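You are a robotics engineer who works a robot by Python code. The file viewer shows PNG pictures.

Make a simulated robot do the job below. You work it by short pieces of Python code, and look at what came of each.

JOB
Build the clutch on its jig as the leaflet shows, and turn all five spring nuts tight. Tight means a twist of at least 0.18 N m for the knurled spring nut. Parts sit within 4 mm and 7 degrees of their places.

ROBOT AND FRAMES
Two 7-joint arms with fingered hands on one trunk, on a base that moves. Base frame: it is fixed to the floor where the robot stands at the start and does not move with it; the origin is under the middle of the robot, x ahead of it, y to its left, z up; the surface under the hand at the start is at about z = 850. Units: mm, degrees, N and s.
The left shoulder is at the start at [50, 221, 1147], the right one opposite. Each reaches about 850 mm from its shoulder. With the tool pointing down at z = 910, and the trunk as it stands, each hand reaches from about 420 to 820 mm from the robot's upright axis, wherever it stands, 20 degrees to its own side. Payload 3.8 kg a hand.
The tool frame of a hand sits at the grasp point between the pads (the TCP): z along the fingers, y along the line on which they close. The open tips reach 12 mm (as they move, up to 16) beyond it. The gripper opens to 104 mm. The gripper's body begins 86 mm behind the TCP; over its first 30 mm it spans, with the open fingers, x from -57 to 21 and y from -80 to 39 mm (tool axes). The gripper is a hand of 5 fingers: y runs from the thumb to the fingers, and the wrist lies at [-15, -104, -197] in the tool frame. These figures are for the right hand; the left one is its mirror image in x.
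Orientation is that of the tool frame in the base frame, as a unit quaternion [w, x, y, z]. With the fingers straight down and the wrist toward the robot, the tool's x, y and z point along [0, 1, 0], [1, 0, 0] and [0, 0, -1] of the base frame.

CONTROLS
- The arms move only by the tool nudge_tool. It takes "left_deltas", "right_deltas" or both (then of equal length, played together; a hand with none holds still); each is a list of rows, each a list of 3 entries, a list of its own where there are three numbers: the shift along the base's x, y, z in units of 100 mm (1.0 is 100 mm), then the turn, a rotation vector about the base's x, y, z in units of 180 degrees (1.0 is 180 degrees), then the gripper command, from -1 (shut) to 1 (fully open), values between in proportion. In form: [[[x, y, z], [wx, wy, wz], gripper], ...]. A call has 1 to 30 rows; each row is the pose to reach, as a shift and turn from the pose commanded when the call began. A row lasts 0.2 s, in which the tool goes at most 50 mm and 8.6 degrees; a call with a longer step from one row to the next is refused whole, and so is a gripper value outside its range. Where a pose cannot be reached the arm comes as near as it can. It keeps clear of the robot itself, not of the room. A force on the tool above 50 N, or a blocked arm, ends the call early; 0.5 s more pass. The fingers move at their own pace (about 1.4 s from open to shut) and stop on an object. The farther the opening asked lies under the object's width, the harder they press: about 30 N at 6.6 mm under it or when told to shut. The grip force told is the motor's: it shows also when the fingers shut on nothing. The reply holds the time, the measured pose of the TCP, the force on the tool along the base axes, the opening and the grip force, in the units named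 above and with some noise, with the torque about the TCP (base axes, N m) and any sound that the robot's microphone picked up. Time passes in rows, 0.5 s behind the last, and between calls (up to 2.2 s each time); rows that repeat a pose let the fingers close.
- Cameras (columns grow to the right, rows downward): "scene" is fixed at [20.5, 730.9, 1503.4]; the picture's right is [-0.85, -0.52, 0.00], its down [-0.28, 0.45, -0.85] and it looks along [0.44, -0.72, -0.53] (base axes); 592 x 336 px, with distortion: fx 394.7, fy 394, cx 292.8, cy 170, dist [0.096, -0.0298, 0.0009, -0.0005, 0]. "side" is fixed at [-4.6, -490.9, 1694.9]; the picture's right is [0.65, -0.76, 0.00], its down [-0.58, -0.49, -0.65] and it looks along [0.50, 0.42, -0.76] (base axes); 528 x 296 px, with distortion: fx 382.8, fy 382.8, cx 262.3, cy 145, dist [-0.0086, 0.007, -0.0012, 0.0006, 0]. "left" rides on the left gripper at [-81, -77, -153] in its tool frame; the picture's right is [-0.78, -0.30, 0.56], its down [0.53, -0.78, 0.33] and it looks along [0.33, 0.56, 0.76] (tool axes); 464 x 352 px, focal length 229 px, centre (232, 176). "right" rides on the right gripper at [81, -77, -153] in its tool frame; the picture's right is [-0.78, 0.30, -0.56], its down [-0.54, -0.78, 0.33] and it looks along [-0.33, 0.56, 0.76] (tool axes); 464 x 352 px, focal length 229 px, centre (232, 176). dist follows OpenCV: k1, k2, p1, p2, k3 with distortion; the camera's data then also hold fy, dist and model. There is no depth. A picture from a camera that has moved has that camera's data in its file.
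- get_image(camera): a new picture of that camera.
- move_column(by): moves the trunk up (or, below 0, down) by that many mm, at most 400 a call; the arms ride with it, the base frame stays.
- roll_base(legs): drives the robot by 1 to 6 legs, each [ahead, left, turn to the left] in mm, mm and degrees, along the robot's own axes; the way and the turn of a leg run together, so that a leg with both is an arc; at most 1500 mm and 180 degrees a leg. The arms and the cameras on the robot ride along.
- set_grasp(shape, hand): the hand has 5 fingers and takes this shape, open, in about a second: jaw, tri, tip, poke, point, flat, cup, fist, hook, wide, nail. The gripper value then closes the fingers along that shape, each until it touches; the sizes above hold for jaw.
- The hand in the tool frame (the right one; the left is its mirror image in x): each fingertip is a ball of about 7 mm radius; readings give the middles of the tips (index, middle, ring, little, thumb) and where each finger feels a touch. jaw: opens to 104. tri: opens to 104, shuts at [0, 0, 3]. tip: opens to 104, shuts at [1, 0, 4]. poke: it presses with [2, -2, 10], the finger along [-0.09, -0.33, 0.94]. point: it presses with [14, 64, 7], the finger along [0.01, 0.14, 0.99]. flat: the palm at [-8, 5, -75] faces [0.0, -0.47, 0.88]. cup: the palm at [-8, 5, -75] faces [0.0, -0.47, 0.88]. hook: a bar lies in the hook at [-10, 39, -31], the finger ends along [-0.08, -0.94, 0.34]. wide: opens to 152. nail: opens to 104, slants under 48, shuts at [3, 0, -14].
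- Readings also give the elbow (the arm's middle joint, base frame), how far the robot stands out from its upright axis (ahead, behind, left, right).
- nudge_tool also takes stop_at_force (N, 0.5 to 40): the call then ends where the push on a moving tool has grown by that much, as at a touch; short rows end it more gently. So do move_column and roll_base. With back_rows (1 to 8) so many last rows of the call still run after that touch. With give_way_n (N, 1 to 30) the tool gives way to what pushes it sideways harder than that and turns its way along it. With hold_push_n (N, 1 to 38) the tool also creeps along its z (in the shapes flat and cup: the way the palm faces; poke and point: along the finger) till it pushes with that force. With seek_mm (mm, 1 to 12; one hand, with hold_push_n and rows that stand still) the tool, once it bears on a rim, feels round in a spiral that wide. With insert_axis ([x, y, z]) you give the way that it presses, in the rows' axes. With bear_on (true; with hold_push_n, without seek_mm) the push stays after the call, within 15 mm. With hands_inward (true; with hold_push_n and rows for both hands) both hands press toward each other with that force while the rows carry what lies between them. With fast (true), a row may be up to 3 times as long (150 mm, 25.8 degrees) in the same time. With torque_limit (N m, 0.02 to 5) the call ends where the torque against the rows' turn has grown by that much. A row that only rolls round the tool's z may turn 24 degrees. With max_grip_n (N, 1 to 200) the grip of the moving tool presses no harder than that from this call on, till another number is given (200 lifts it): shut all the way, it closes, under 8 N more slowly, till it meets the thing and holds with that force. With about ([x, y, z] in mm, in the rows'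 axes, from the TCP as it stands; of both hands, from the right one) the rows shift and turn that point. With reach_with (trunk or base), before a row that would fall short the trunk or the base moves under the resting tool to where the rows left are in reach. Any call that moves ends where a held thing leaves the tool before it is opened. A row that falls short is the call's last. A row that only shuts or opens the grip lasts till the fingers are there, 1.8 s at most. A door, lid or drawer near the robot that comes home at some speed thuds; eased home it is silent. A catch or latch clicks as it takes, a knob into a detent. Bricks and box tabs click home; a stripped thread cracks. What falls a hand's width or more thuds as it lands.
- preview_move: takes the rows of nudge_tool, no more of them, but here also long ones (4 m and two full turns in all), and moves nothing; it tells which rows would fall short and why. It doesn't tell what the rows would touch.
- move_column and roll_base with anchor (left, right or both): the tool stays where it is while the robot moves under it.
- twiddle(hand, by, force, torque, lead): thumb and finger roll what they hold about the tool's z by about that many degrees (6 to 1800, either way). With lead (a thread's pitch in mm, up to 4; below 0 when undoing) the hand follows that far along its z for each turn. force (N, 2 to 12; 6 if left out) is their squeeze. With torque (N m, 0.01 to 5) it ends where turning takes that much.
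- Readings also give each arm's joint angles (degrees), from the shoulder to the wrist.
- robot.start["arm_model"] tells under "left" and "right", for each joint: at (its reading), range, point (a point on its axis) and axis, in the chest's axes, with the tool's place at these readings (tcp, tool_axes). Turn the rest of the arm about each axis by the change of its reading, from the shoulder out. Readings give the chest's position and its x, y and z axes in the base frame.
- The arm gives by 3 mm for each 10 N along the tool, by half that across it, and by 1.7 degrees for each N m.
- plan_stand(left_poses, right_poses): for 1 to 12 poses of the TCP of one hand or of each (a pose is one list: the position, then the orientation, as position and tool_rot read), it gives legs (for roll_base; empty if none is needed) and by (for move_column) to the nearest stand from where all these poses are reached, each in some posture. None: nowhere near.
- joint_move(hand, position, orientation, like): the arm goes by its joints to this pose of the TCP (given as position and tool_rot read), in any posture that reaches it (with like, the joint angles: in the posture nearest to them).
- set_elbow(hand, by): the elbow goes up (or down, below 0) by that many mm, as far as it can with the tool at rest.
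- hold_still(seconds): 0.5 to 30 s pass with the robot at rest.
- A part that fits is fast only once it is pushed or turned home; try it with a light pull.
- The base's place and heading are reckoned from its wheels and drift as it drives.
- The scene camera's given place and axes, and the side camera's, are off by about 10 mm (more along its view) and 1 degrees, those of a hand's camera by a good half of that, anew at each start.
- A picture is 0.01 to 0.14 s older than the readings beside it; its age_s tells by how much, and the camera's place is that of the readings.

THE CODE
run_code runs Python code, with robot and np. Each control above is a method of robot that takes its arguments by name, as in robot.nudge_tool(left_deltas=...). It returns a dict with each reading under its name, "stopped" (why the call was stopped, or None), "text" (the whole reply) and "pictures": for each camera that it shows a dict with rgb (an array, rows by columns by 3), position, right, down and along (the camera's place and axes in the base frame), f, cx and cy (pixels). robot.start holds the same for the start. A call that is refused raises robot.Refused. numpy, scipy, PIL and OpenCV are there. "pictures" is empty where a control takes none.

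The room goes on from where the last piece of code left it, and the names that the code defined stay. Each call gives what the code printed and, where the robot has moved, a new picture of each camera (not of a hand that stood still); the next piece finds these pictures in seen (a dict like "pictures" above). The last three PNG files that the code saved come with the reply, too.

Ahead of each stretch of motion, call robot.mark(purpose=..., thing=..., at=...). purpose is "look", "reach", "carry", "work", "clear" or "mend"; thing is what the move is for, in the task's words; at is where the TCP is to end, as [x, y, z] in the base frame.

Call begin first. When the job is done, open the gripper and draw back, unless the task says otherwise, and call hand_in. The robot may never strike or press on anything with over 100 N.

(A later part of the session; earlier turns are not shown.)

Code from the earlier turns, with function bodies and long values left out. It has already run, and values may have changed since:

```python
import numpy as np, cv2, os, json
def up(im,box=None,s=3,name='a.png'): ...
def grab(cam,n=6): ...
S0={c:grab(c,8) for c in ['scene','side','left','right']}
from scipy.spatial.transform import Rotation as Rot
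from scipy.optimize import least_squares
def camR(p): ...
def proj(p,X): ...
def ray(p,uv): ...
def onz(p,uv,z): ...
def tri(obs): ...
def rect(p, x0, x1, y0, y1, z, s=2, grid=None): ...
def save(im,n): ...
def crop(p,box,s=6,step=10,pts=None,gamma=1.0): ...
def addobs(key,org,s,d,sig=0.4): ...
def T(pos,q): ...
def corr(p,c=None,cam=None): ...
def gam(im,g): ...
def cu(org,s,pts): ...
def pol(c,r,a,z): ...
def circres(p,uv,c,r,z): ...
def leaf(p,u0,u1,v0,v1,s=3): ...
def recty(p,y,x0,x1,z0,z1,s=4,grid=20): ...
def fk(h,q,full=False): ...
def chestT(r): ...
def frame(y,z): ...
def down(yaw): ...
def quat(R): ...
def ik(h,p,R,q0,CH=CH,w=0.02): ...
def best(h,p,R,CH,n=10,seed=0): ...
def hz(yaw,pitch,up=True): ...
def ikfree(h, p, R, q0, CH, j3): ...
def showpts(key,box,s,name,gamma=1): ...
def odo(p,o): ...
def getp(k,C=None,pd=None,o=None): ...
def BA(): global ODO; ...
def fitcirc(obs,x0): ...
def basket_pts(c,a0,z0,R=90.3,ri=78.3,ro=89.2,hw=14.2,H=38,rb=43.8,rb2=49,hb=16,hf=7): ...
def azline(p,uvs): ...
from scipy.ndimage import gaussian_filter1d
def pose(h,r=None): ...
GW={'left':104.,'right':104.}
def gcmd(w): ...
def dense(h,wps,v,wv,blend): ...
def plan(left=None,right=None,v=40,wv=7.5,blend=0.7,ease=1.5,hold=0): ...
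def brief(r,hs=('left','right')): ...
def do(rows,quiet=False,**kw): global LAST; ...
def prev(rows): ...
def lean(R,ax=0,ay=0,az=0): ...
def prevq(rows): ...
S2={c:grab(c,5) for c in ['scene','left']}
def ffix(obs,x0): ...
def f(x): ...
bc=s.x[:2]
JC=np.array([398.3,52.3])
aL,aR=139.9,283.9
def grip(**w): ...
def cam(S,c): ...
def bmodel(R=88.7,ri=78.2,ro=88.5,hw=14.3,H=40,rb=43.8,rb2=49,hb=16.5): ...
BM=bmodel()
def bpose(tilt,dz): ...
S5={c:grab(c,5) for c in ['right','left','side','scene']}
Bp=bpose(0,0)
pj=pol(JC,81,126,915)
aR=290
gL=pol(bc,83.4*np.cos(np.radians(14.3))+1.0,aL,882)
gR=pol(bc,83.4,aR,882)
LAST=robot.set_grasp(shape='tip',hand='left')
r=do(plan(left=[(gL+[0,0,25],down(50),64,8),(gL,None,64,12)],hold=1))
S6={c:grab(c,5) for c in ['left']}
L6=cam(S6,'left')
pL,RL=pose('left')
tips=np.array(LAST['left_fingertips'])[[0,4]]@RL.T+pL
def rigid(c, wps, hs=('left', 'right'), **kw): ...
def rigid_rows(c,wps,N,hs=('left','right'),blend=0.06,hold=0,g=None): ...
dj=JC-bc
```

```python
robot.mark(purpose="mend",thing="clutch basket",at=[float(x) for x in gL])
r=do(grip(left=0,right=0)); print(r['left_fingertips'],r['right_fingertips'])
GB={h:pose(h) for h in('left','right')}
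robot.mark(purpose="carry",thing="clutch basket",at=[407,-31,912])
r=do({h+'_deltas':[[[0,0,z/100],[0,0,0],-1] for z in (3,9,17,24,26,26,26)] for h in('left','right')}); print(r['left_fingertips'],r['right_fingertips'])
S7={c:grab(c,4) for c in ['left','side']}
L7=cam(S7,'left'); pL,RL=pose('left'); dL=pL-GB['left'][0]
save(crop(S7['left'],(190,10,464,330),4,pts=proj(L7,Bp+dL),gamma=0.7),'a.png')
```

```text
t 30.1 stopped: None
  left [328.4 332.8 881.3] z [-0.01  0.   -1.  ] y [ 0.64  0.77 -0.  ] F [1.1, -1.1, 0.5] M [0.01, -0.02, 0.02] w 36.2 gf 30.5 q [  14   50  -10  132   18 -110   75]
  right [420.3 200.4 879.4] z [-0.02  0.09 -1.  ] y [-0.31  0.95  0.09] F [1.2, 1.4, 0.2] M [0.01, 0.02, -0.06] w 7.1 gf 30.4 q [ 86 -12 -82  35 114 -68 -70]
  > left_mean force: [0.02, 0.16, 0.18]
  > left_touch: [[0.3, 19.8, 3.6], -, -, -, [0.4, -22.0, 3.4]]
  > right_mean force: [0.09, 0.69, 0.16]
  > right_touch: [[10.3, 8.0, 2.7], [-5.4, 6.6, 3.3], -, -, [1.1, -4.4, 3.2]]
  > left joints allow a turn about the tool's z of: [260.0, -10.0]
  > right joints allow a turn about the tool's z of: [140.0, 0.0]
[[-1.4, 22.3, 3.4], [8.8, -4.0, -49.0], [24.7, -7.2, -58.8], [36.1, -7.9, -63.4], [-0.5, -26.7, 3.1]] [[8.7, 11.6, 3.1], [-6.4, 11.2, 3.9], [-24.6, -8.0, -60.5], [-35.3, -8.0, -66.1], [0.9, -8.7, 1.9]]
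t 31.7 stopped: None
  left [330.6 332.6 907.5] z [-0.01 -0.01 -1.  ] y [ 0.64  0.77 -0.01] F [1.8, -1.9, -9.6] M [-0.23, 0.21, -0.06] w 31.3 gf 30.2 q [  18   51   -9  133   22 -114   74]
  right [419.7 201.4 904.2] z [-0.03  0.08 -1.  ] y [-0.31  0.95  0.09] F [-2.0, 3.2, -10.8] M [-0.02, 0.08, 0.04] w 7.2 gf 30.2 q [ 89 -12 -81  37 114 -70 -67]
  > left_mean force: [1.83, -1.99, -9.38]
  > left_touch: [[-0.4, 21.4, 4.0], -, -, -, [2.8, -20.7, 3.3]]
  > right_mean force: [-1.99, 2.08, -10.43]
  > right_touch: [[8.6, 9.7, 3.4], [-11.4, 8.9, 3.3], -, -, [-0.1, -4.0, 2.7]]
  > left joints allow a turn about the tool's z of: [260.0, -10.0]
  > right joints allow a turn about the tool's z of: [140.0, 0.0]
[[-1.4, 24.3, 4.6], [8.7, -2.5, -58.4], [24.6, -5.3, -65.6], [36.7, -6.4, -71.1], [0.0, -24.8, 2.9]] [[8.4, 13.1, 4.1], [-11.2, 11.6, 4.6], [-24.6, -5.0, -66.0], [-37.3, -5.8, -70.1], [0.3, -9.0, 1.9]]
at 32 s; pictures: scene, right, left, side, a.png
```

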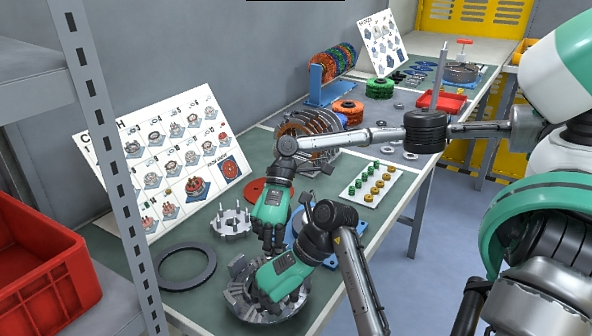

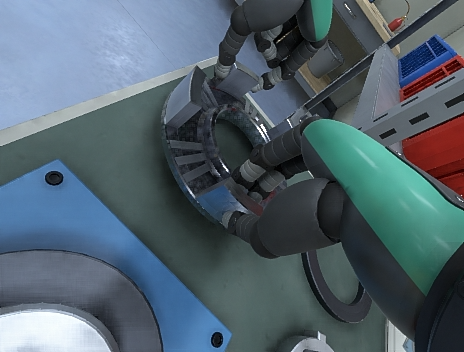

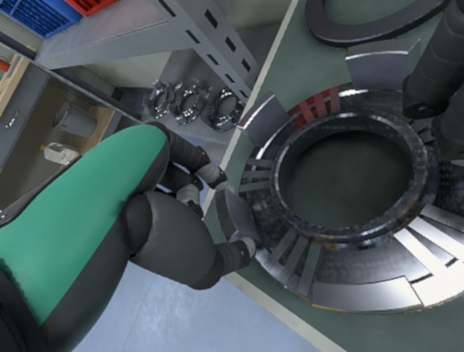

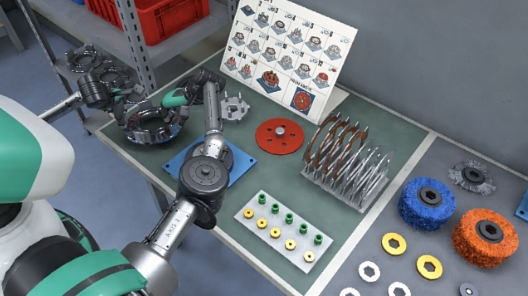

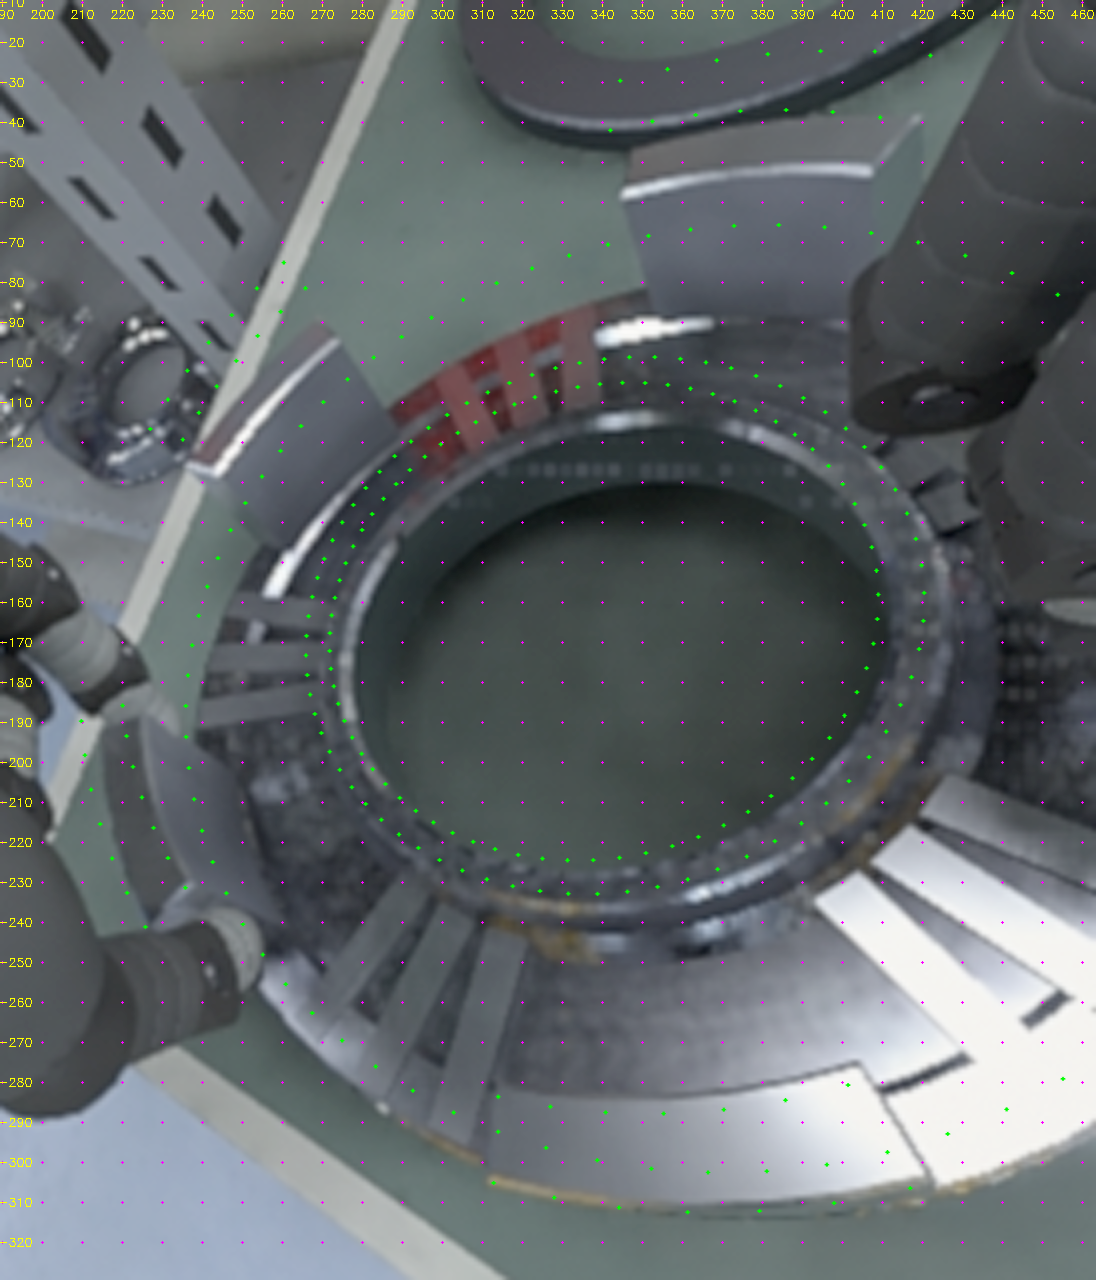

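```python
S8={c:grab(c,4) for c in ['left','right']}
L8=cam(S8,'left')
print(np.abs(S8['left']['rgb'].astype(int)-S7['left']['rgb']).mean())
def fcorner(k,which,H=40,ri=78.2,ro=88.5,hw=14.3):
    r_,s_={'o-':(ro,-1),'i-':(ri,-1),'i+':(ri,1),'o+':(ro,1)}[which]; return pol((0,0),r_,72*k+s_*hw,H)
def fit6(cam_,M,uv,x0):
    def f(x): return (proj(cam_,Rot.from_rotvec(np.radians([x[3],x[4],0])).apply(Rot.from_euler('z',x[5],degrees=True).apply(M))+x[:3])-uv).ravel()
    s=least_squares(f,x0); return s.x,np.round(s.fun,1)
M=np.array([fcorner(0,'i+'),fcorner(0,'i-'),fcorner(0,'o-'),fcorner(0,'o+'),fcorner(1,'i-'),fcorner(1,'i+'),fcorner(1,'o+'),fcorner(1,'o-'),fcorner(3,'i+'),fcorner(3,'o+'),fcorner(3,'o-'),fcorner(3,'i-')])
uv7=cu((190,10),4,[(622,199),(872,175),(918,116),(632,150),(340,342),(218,476),(187,467),(320,321),(858,1061),(936,1186),(490,1180),(497,1098)])
print(fit6(L7,M,uv7,[390,279,870,0,0,-4]))
uv6=cu((190,10),4,[(627,133),(905,115),(958,50),(637,76),(322,293),(200,446),(162,433),(297,263),(888,1090),(966,1214),(523,1203),(523,1120)])
print(fit6(L6,M,uv6,[390,279,855,0,0,-4]))
save(np.hstack([crop(S7['left'],(190,10,464,330),2),crop(S8['left'],(190,10,464,330),2)]),'a.png')
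save(crop(S8['right'],(150,20,320,250),6,gamma=0.7),'b.png')
```

```text
1.3050895539446186
(array([387.52, 274.75, 876.67,  -5.9 ,   6.75,  -3.12]), array([ 0.1, -0.8,  0.2, -1. ,  0.1,  0.5, -0. ,  1.3, -0.5, -0.1, -0.3,  0.1,  0.1,  0.4, -0.2,  0.1,  1.3,  2.4, -0.8, -1.6, -0.2,  0.6, -0.1, -1.7]))
(array([390.17, 277.94, 854.39,  -0.16,   0.47,  -3.42]), array([ 0.4, -0.7,  0.2, -0.7, -0.3, -0.1,  0.3,  1.3, -0.6, -0.2, -1.1, -0.4,  0.2,  0.3,  0.1,  1. ,  1.4,  2.7, -0.9, -1.1, -0.5, -0.1,  0.5, -1.9]))
at 32 s; pictures: a.png, b.png
```

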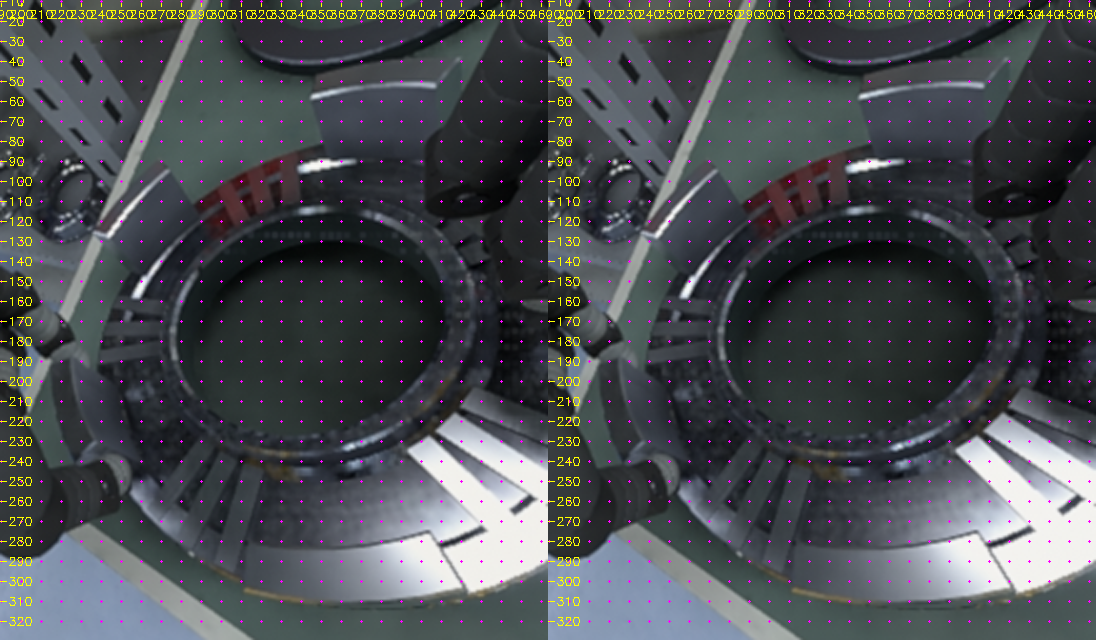

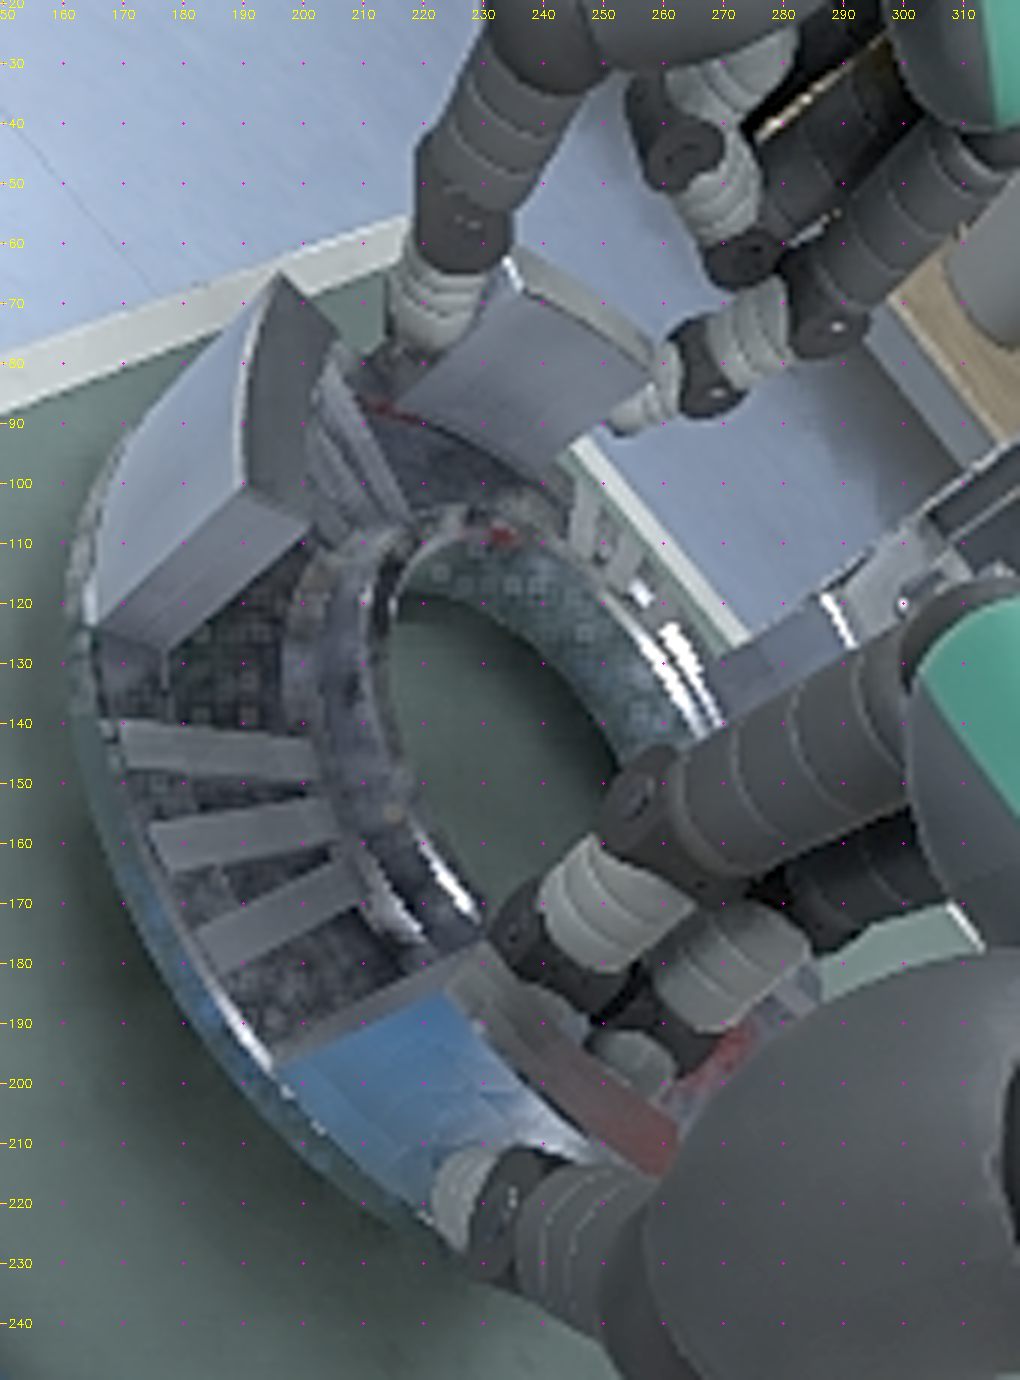

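```python
LAST=robot.hold_still(seconds=2); brief(LAST); print(LAST['left_fingertips'],LAST['right_fingertips'])
S9={c:grab(c,4) for c in ['left']}
def track(p0,p1,uv,win=13):
    a=cv2.cvtColor(p0['rgb'],cv2.COLOR_RGB2GRAY); b=cv2.cvtColor(p1['rgb'],cv2.COLOR_RGB2GRAY)
    q,st,err=cv2.calcOpticalFlowPyrLK(a,b,np.float32(uv).reshape(-1,1,2),None,winSize=(win,win),maxLevel=2); return q.reshape(-1,2)
uv9=track(S8['left'],S9['left'],uv7); print((uv9-uv7).T)
print(fit6(cam(S9,'left'),M,uv9,[390,279,870,0,0,-4]))
```

```text
t 33.7 stopped: None
  left [330.2 332.6 907.4] z [-0.01 -0.01 -1.  ] y [ 0.64  0.77 -0.01] F [1.8, -3.0, -9.3] M [-0.25, 0.25, -0.11] w 31.7 gf 29.9 q [  18   51   -9  133   22 -114   74]
  right [419.7 201.3 904.1] z [-0.03  0.08 -1.  ] y [-0.31  0.95  0.09] F [-0.8, 2.4, -10.2] M [-0.04, 0.05, 0.07] w 7.2 gf 30.0 q [ 89 -12 -81  37 114 -70 -68]
  > left_mean force: [1.79, -2.36, -9.29]
  > left_touch: [[0.0, 20.2, 3.9], -, -, -, [0.2, -20.7, 3.2]]
  > right_mean force: [-1.82, 2.41, -10.31]
  > right_touch: [[8.5, 9.4, 3.2], [-9.7, 7.6, 4.7], -, -, [-0.2, -3.8, 2.9]]
[[-1.4, 24.3, 4.6], [8.7, -2.5, -58.4], [25.4, -4.6, -65.5], [36.7, -6.4, -71.1], [0.0, -24.8, 2.9]] [[8.4, 13.1, 4.1], [-11.2, 11.6, 4.6], [-24.6, -5.0, -66.0], [-37.3, -5.8, -70.1], [0.3, -9.0, 1.9]]
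[[-0.34 -0.32 -0.31  1.17  0.06  0.17 -0.08 -0.06  1.29  1.11  1.08  0.75]
 [-0.12 -0.51 -0.32 -0.63 -0.05  0.03  0.07  0.11 -1.17 -1.38 -0.65 -0.6 ]]
(array([387.44, 274.56, 876.42,  -5.96,   6.85,  -3.01]), array([ 0.4, -0.9,  0.5, -1. ,  0.3,  0.4, -1.3,  1.7, -0.5, -0.1, -0.2,  0. ,  0.4,  0.3, -0. , -0.1,  1.1,  2.5, -0.7, -1.4, -0.3,  0.5,  0. , -1.8]))
at 34 s; pictures: scene, side
```

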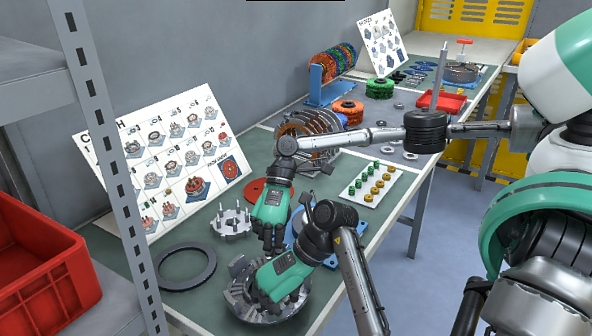

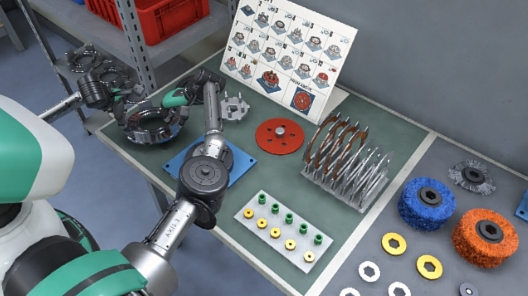

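```python
c0=np.array([387.4,274.6,876.4]); Rb=Rot.from_rotvec(np.radians([-5.9,6.6,0]))*Rot.from_euler('z',-3.3,degrees=True)
def rv(yaw,fr=1.0): 
    Rt=Rot.from_rotvec(np.radians([-5.9*(1-fr),6.6*(1-fr),0]))*Rot.from_euler('z',yaw,degrees=True); return np.degrees((Rt*Rb.inv()).as_rotvec())
d=np.r_[JC,938]-c0
rows=rigid_rows(c0,[((2,0,30),rv(-4,0.3)),((6,-25,66),rv(-7,0.6)),((d[0],d[1]+30,66),rv(-17)),(d,rv(-18))],20,hold=0)
prevq(rows)
```

```text
[20, 20] ['every row is in reach']
at 34 s; pictures: scene, side
```

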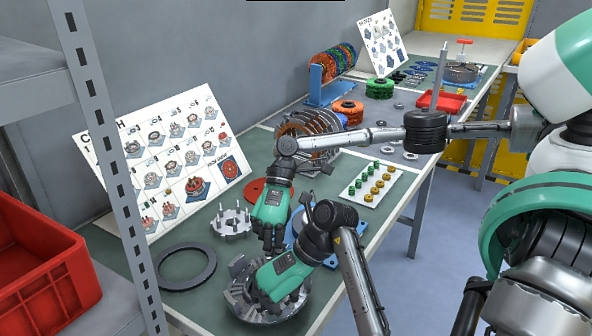

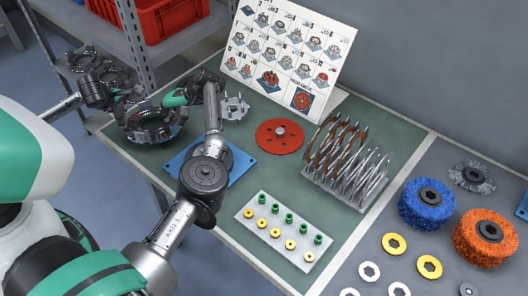

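```python
robot.mark(purpose="carry",thing="clutch basket",at=[407,-31,912])
r=do(rows); print(r['left_fingertips'],r['right_fingertips'])
S10={c:grab(c,4) for c in ['left','right']}
L10=cam(S10,'left')
JP=np.vstack([pol(JC,18.4,54+72*np.arange(5),924),pol(JC,42,np.arange(0,360,10),901.5)])
save(crop(S10['left'],(190,10,464,330),4,pts=proj(L10,JP),gamma=0.7),'a.png')
```

```text
t 38.2 stopped: None
  left [353.2 119.6 967.2] z [ 0.12  0.07 -0.99] y [0.81 0.57 0.14] F [0.0, -2.1, -10.0] M [-0.19, 0.32, -0.09] w 30.8 gf 30.2 q [  97   40  -88  129   49 -113  115]
  right [407.6 -29.4 961.8] z [ 0.12  0.16 -0.98] y [-0.08  0.99  0.15] F [-1.4, 2.2, -10.5] M [-0.11, 0.07, 0.03] w 7.2 gf 29.8 q [ 90  44 -81  97 113 -57 -52]
  > left_touch: [[0.7, 20.8, 2.6], -, -, -, [-1.1, -20.7, 4.3]]
  > right_touch: [[7.6, 9.0, 2.7], [-8.6, 8.0, 3.7], -, -, [0.7, -3.6, 2.5]]
  > left joints allow a turn about the tool's z of: [280.0, -50.0]
  > right joints allow a turn about the tool's z of: [190.0, -140.0]
[[-1.4, 24.3, 4.6], [8.7, -2.5, -58.4], [25.4, -4.6, -65.5], [36.7, -6.4, -71.1], [-1.8, -25.5, 3.7]] [[8.4, 13.1, 4.1], [-8.6, 12.4, 3.9], [-24.6, -5.0, -66.0], [-37.3, -5.8, -70.1], [0.3, -9.0, 1.9]]
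at 38 s; pictures: scene, right, left, side, a.png
```

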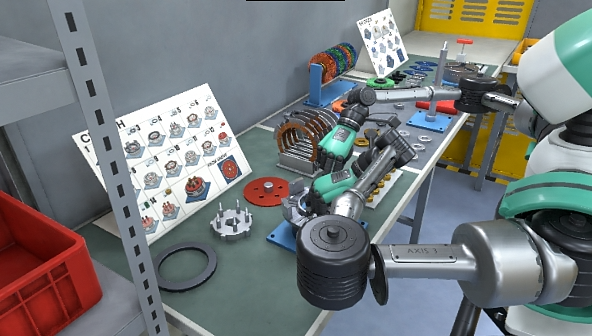

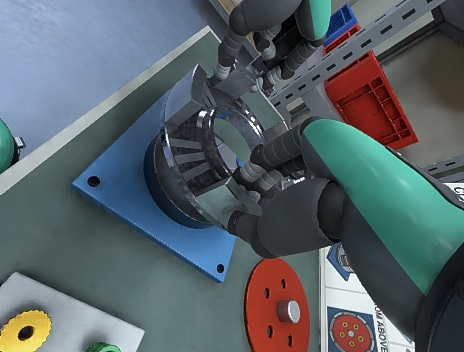

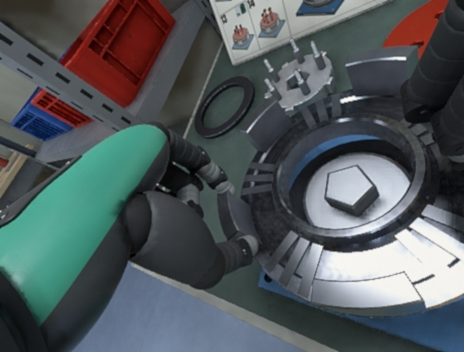

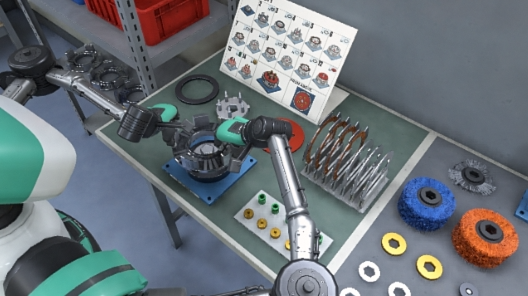

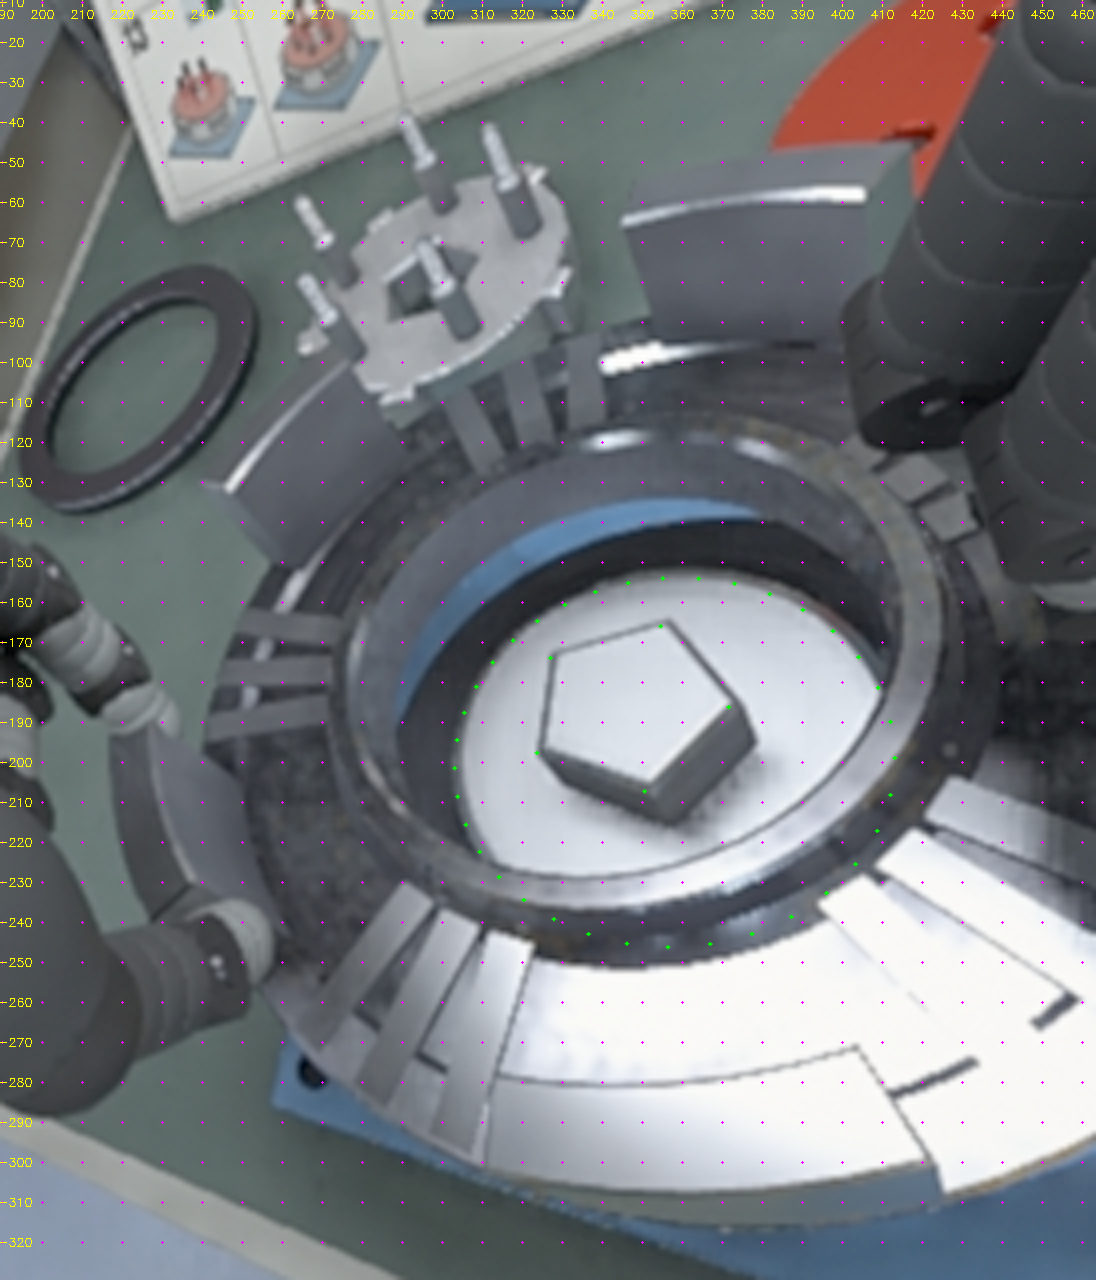

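```python
uv10=cu((190,10),4,[(622,224),(866,201),(912,143),(634,178),(343,366),(230,494),(202,485),(325,347),(858,1046),(932,1162),(485,1158),(497,1072)])
x,res=fit6(L10,M,uv10,[398,52,938,0,0,-18]); print(x,res)
pv10=cu((190,10),4,[(553,655),(668,621),(735,701),(650,785),(543,749)])
X=onz(L10,pv10,924); print(X.mean(0),np.hypot(*(X[:,:2]-X[:,:2].mean(0)).T))
Rb=Rot.from_rotvec(np.radians([x[3],x[4],0]))*Rot.from_euler('z',x[5],degrees=True)
bore=cu((190,10),4,[(397,745),(430,620),(540,530),(680,497),(790,515)])
# bore bottom edge residual on the basket's bottom plane
n=Rb.apply([0,0,1]); d=ray(L10,bore); t=((x[:3]-L10['position'])@n)/(d@n); Y=Rb.inv().apply(L10['position']+d*t[:,None]-x[:3]); print(Y,np.hypot(Y[:,0],Y[:,1]))
top=cu((190,10),4,[(362,690),(420,820),(590,878),(760,830),(880,700),(890,580),(800,465),(640,445),(480,505)])
d=ray(L10,top); t=((x[:3]+16.5*n-L10['position'])@n)/(d@n); Y=Rb.inv().apply(L10['position']+d*t[:,None]-x[:3]); print(np.hypot(Y[:,0],Y[:,1]))
```

```text
[398.81  52.63 934.35  -1.29   3.24 -17.51] [ 0.5 -0.4 -0.5 -1.6 -1.2  0.6 -0.2  1.7  1.5 -0.8 -0.1 -0.9 -0.2 -0.3  1.6 -0.8  0.4  0.6 -0.6 -1.8  0.4  2.  -0.6  1. ]
[399.26  51.31 924.  ] [18.55 18.57 18.43 18.11 18.35]
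[[-26.4   33.71   0.  ]
 [  3.57  42.04  -0.  ]
 [ 30.63  28.4    0.  ]
 [ 42.78   3.86  -0.  ]
 [ 41.31 -16.3    0.  ]] [42.82 42.19 41.78 42.95 44.41]
[42.71 43.65 44.4  44.33 44.2  44.18 45.09 43.05 41.48]
at 38 s; pictures: none, as the robot has not moved
```

```python
robot.mark(purpose="carry",thing="clutch basket",at=[407,-31,912])
p0={h:pose(h)[0] for h in('left','right')}
rows=rigid_rows(x[:3],[((0.9,-0.9,-22),(1.0,-2.4,-0.4)),((0.9,-0.9,-52),(1.0,-2.4,-0.4))],12,blend=0.03)
r=do(rows,stop_at_force=6); print({h:pose(h)[0]-p0[h] for h in p0})
S11={c:grab(c,4) for c in ['left']}
L11=cam(S11,'left')
save(crop(S11['left'],(190,10,464,330),4,pts=proj(L11,JP),gamma=0.7),'a.png')
```

```text
t 41.3 stopped: stopped in row 12 (right hand): the force on the tool changed by as much as was asked; the commanded pose now lies on the row's line, as far along as the tool got
  left [351.3 118.1 923.1] z [ 0.17  0.08 -0.98] y [0.81 0.56 0.18] F [0.1, -3.2, -8.1] M [-0.08, 0.16, -0.03] w 30.8 gf 30.5 q [ 103   38 -104  129   46 -106  124]
  right [405.5 -31.4 916.2] z [ 0.17  0.17 -0.97] y [-0.07  0.98  0.16] F [-1.9, 2.6, -7.8] M [-0.06, 0.03, 0.04] w 7.2 gf 29.9 q [ 85  46 -82  99 110 -50 -55]
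  > left_touch: [[0.0, 20.0, 3.8], -, -, -, [-0.5, -22.6, 3.8]]
  > right_touch: [[8.1, 8.0, 3.3], [-7.6, 7.4, 4.0], -, -, [-0.3, -5.0, 3.1]]
  > left joints allow a turn about the tool's z of: [280.0, -50.0]
  > right joints allow a turn about the tool's z of: [190.0, -140.0]
  > stopped in row 12 (right hand): the force on the tool changed by as much as was asked; the commanded pose now lies on the row's line, as far along as the tool got
{'left': array([ -1.9,  -1.5, -44.1]), 'right': array([ -2.1,  -2. , -45.6])}
at 41 s; pictures: scene, right, left, side, a.png
```

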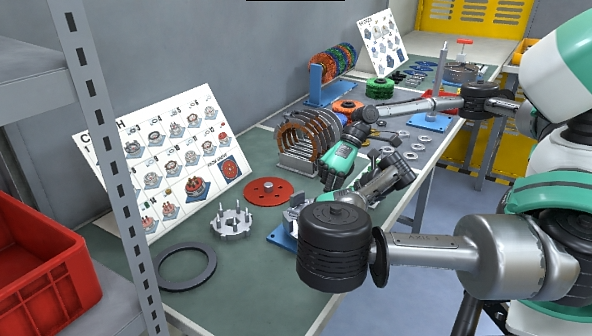

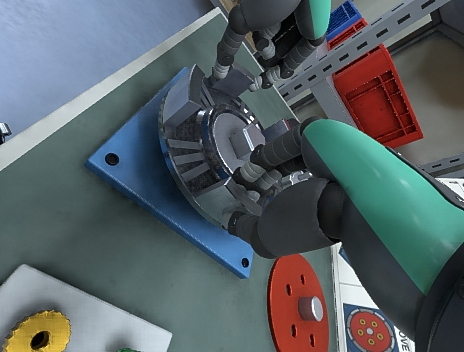

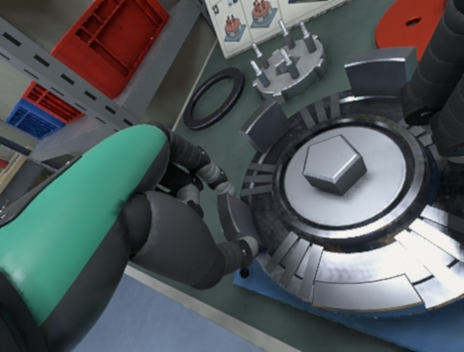

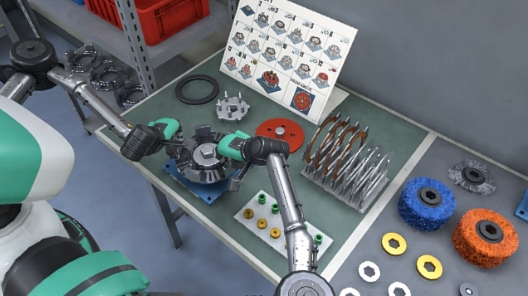

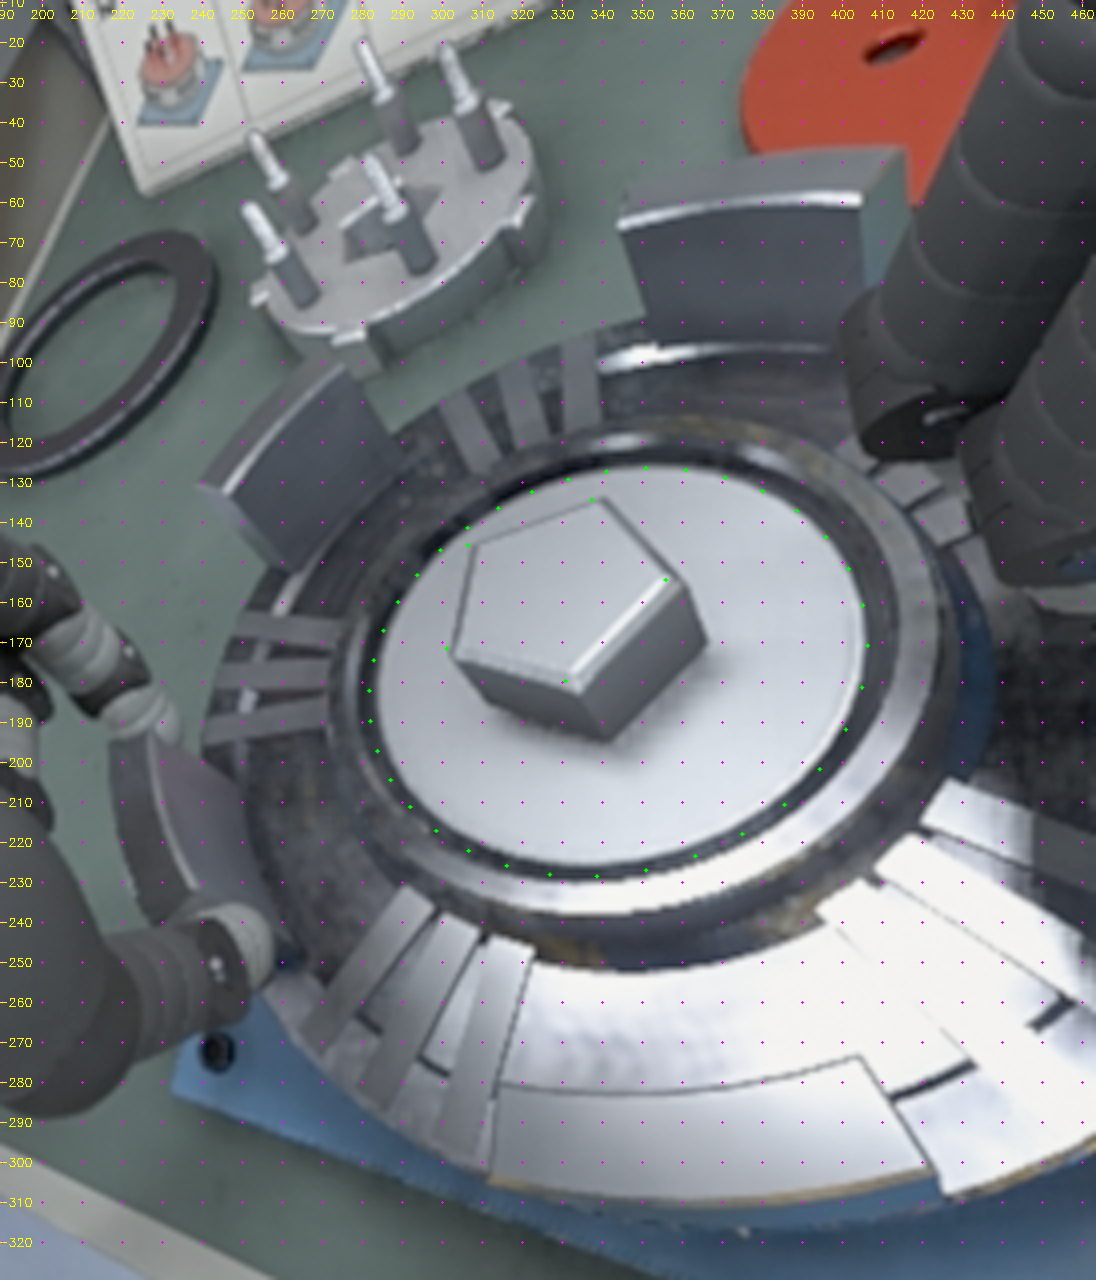

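```python
uv11=cu((190,10),4,[(617,229),(862,205),(906,146),(630,182),(343,366),(226,496),(198,487),(325,347),(858,1053),(932,1168),(488,1180),(498,1082)])
x,res=fit6(L11,M,uv11,[398,52,888,0,0,-18]); print(x,res)
r=do({h+'_deltas':[[[0,0,-z/100],[0,0,0],-1] for z in (1.5,3,3.5,3.5)] for h in('left','right')})
```

```text
[397.8   51.05 890.12  -0.21   0.14 -17.62] [ 0.7 -0.9 -0.4 -1.5 -0.7  0.8 -0.3  1.4  0.5 -0.1 -0.1 -0.4 -0.2  0.1  0.5 -0.1  0.6  1.4 -0.2 -0.7  0.1 -1.  -0.5  0.8]
t 42.1 stopped: None
  left [351.1 118.2 922.7] z [ 0.17  0.08 -0.98] y [0.8  0.56 0.18] F [1.1, -4.8, -2.7] M [-0.11, 0.16, 0.01] w 31.0 gf 30.1 q [ 102   38 -104  129   46 -106  124]
  right [405.3 -31.5 915.9] z [ 0.17  0.18 -0.97] y [-0.07  0.98  0.17] F [-0.3, 3.4, -1.6] M [-0.06, 0.03, -0.01] w 7.2 gf 30.3 q [ 85  46 -82  99 110 -50 -55]
  > left_touch: [[0.5, 19.5, 2.6], -, -, -, [-1.2, -22.1, 4.1]]
  > right_touch: [[7.6, 8.2, 3.1], [-8.2, 8.0, 3.5], -, -, [-0.6, -4.0, 2.8]]
  > left joints allow a turn about the tool's z of: [280.0, -50.0]
  > right joints allow a turn about the tool's z of: [190.0, -140.0]
at 42 s; pictures: scene, side
```

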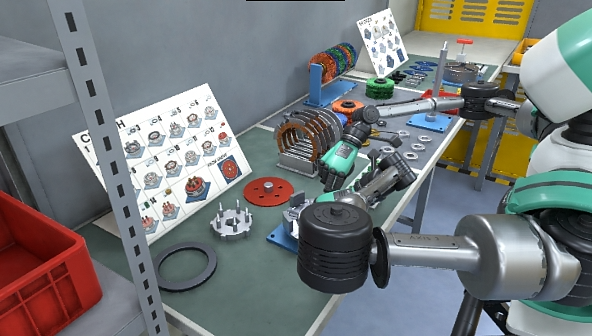

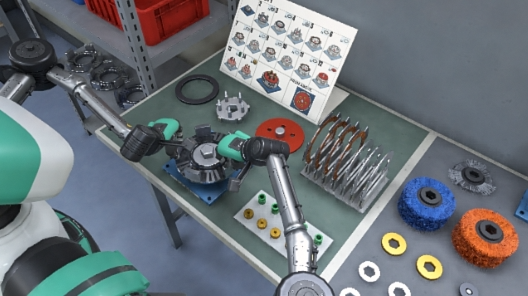

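```python
def edgefit(p,c,r,z,angs,span=4,sign=0,chan=None):
    # radial edge search on plane z, returns pixel points
    im=p['rgb'].astype(np.float32); im=im.mean(2) if chan is None else im@np.array(chan,np.float32)
    out=[]
    rr=np.arange(-span,span+0.01,0.2)
    for a in angs:
        W=np.stack([pol(c,r+rr,np.full_like(rr,a+da),z) for da in(-1.5,0,1.5)]); uv=proj(p,W).astype(np.float32)
        v=cv2.remap(im,uv[...,0],uv[...,1],cv2.INTER_CUBIC).mean(0); g=np.gradient(gaussian_filter1d(v,2)); g=np.abs(g) if sign==0 else g*sign
        i=np.argmax(g)
        if 0<i<len(rr)-1: out.append(uv[1,i])
    return np.array(out)
sd=getp('side0'); sc=getp('scene0')
def ringpts(c,z0,h=6.5,ri=53.5,ro=72):
    t=np.arange(0,360,6); return np.vstack([pol(c,ri,t,z0+h),pol(c,ro,t,z0+h),pol(c,ro,t,z0),pol(c,ri,t,z0)])
RC=np.array([597.5,314.5]); RP=ringpts(RC,855)
save(np.vstack([np.hstack([crop(S2['scene'],(145,232,225,300),8,pts=proj(sc,RP),gamma=0.7),crop(S0['side'],(160,55,240,123),8,pts=proj(sd,RP),gamma=0.7)]),
 np.hstack([crop(S10['left'],(185,70,265,150),8,pts=proj(L10,RP),gamma=0.7),crop(S8['right'],(295,245,375,325),8,pts=proj(cam(S8,'right'),RP),gamma=0.7)])]),'a.png')
robot.mark(purpose="clear",thing="clutch basket",at=[420,-130,1010])
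r=do(grip(left=54,right=26),quiet=True)
pL,RL=pose('left'); pR,RRr=pose('right')
rows=plan(left=[(pL+[-4,-2,45],None,54,25),((440,230,990),down(10),54),((525,312,935),down(0),54)],right=[(pR+[-4,-4,45],None,26,25),((410,-130,1010),down(85),26)],blend=0.5)
prevq(rows)
```

```text
[11, 11] ['every row is in reach']
at 44 s; pictures: scene, right, left, side, a.png
```

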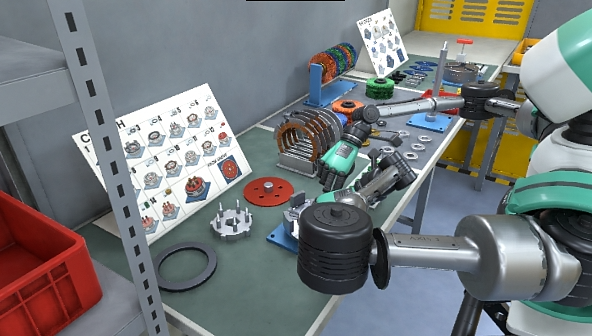

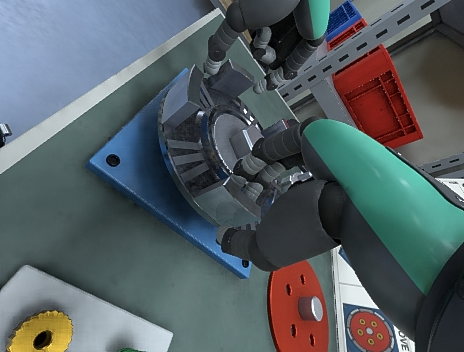

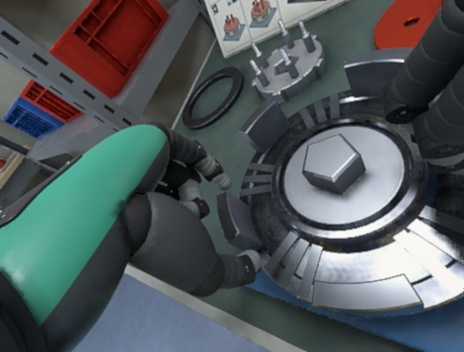

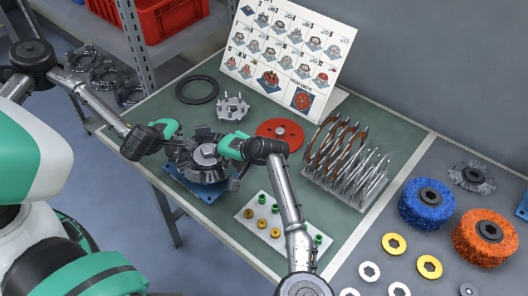

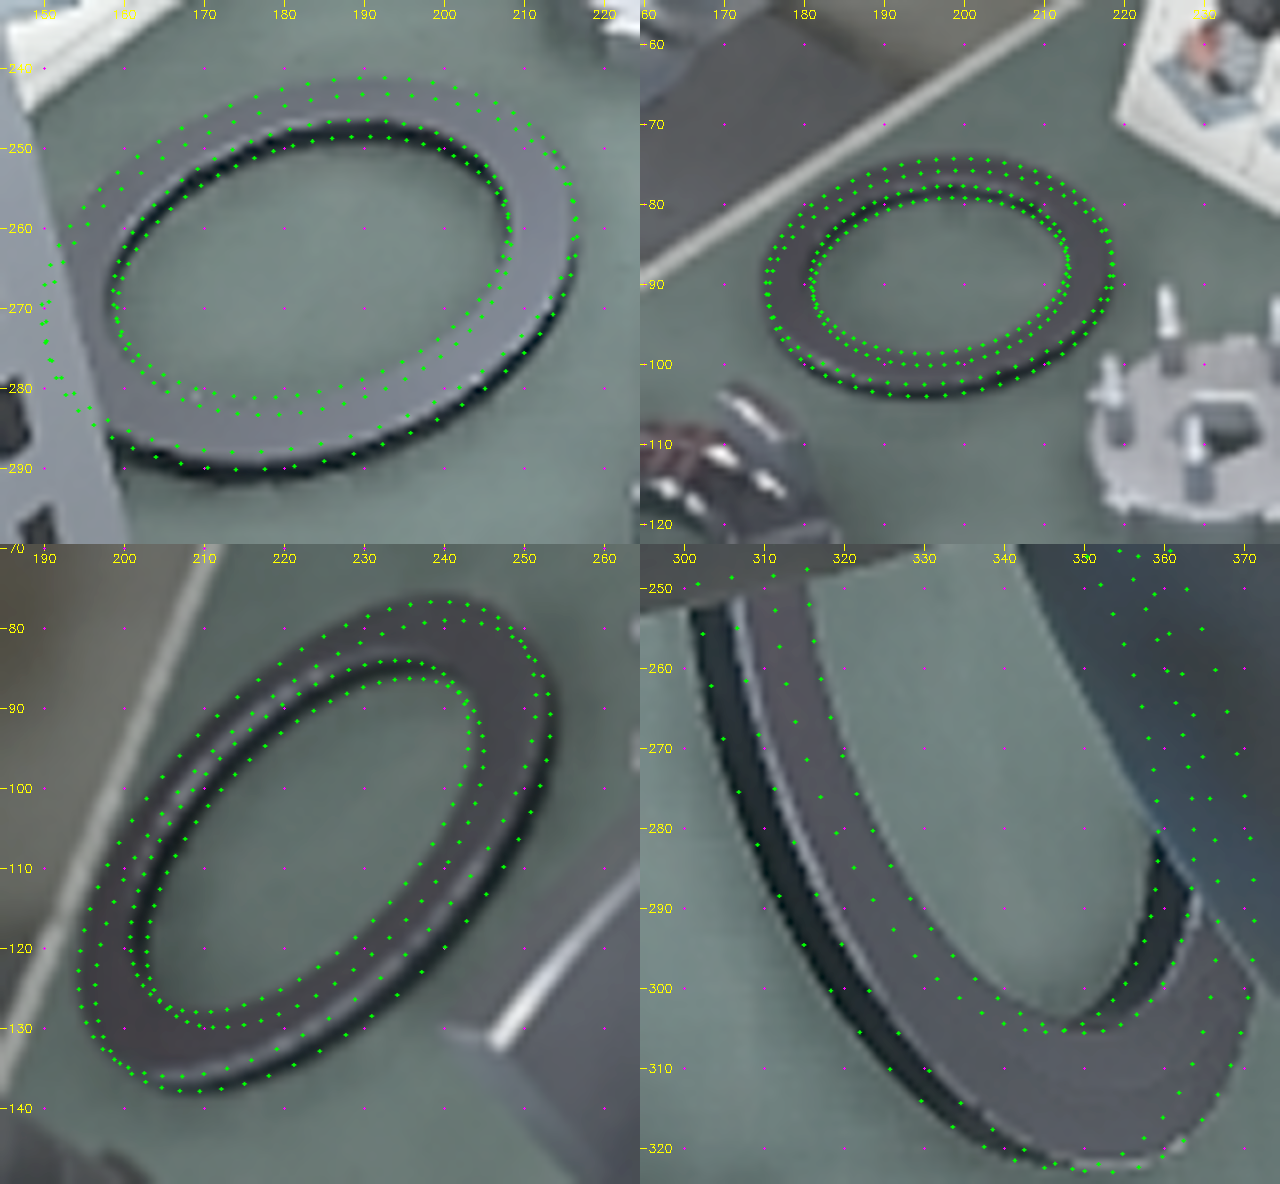

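```python
rows=plan(left=[(pL+[-4,-2,45],None,60,25),((450,230,990),down(10),90),((585,318,935),down(0),104)],right=[(pR+[-4,-4,45],None,26,25),((410,-130,1010),down(85),26)],blend=0.5)
robot.mark(purpose="reach",thing="thrust ring",at=[597,321,850])
r=do(rows)
LAST=robot.set_grasp(shape='wide',hand='left'); print(LAST['left_fingertips'],LAST['left_width'])
S12={c:grab(c,4) for c in ['left','right','side','scene']}
def bworld(c,z,yaw): return Rot.from_euler('z',yaw,degrees=True).apply(BM)+[c[0],c[1],z]
Bp=bworld(JC,889.5,-17.7)
save(np.hstack([crop(S12['right'],(110,50,290,250),4,pts=proj(cam(S12,'right'),Bp),gamma=0.7),crop(S12['side'],(160,110,260,210),8,pts=proj(cam(S12,'side'),Bp),gamma=0.7)[:, :600]]),'a.png')
save(crop(S12['left'],(150,100,350,352),5,pts=proj(cam(S12,'left'),ringpts(RC,855,8)),gamma=0.7),'b.png')
```

```text
t 47.5 stopped: None
  left [585.3 320.8 931.6] z [ 0.02  0.01 -1.  ] y [1.   0.01 0.02] F [-0.1, -0.2, 0.3] M [-0.02, 0.04, -0.02] w 91.7 gf 0.1 q [ 103   50 -102   72   78  -50   29]
  right [ 410.8 -129.2 1006.2] z [ 0.01  0.   -1.  ] y [0.09 1.   0.  ] F [0.6, -0.4, 0.5] M [-0.01, 0.01, -0.01] w 27.4 gf 0.1 q [ 97  52 -80  94 115 -72 -45]
  > left joints allow a turn about the tool's z of: [60.0, -90.0]
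  > right joints allow a turn about the tool's z of: [220.0, -120.0]
[[-5.9, 81.9, -13.8], [11.1, 76.8, -10.1], [28.8, 75.0, -12.3], [46.6, 71.2, -29.4], [0.8, -82.7, -15.0]] 149.7
at 48 s; pictures: scene, right, left, side, a.png, b.png
```

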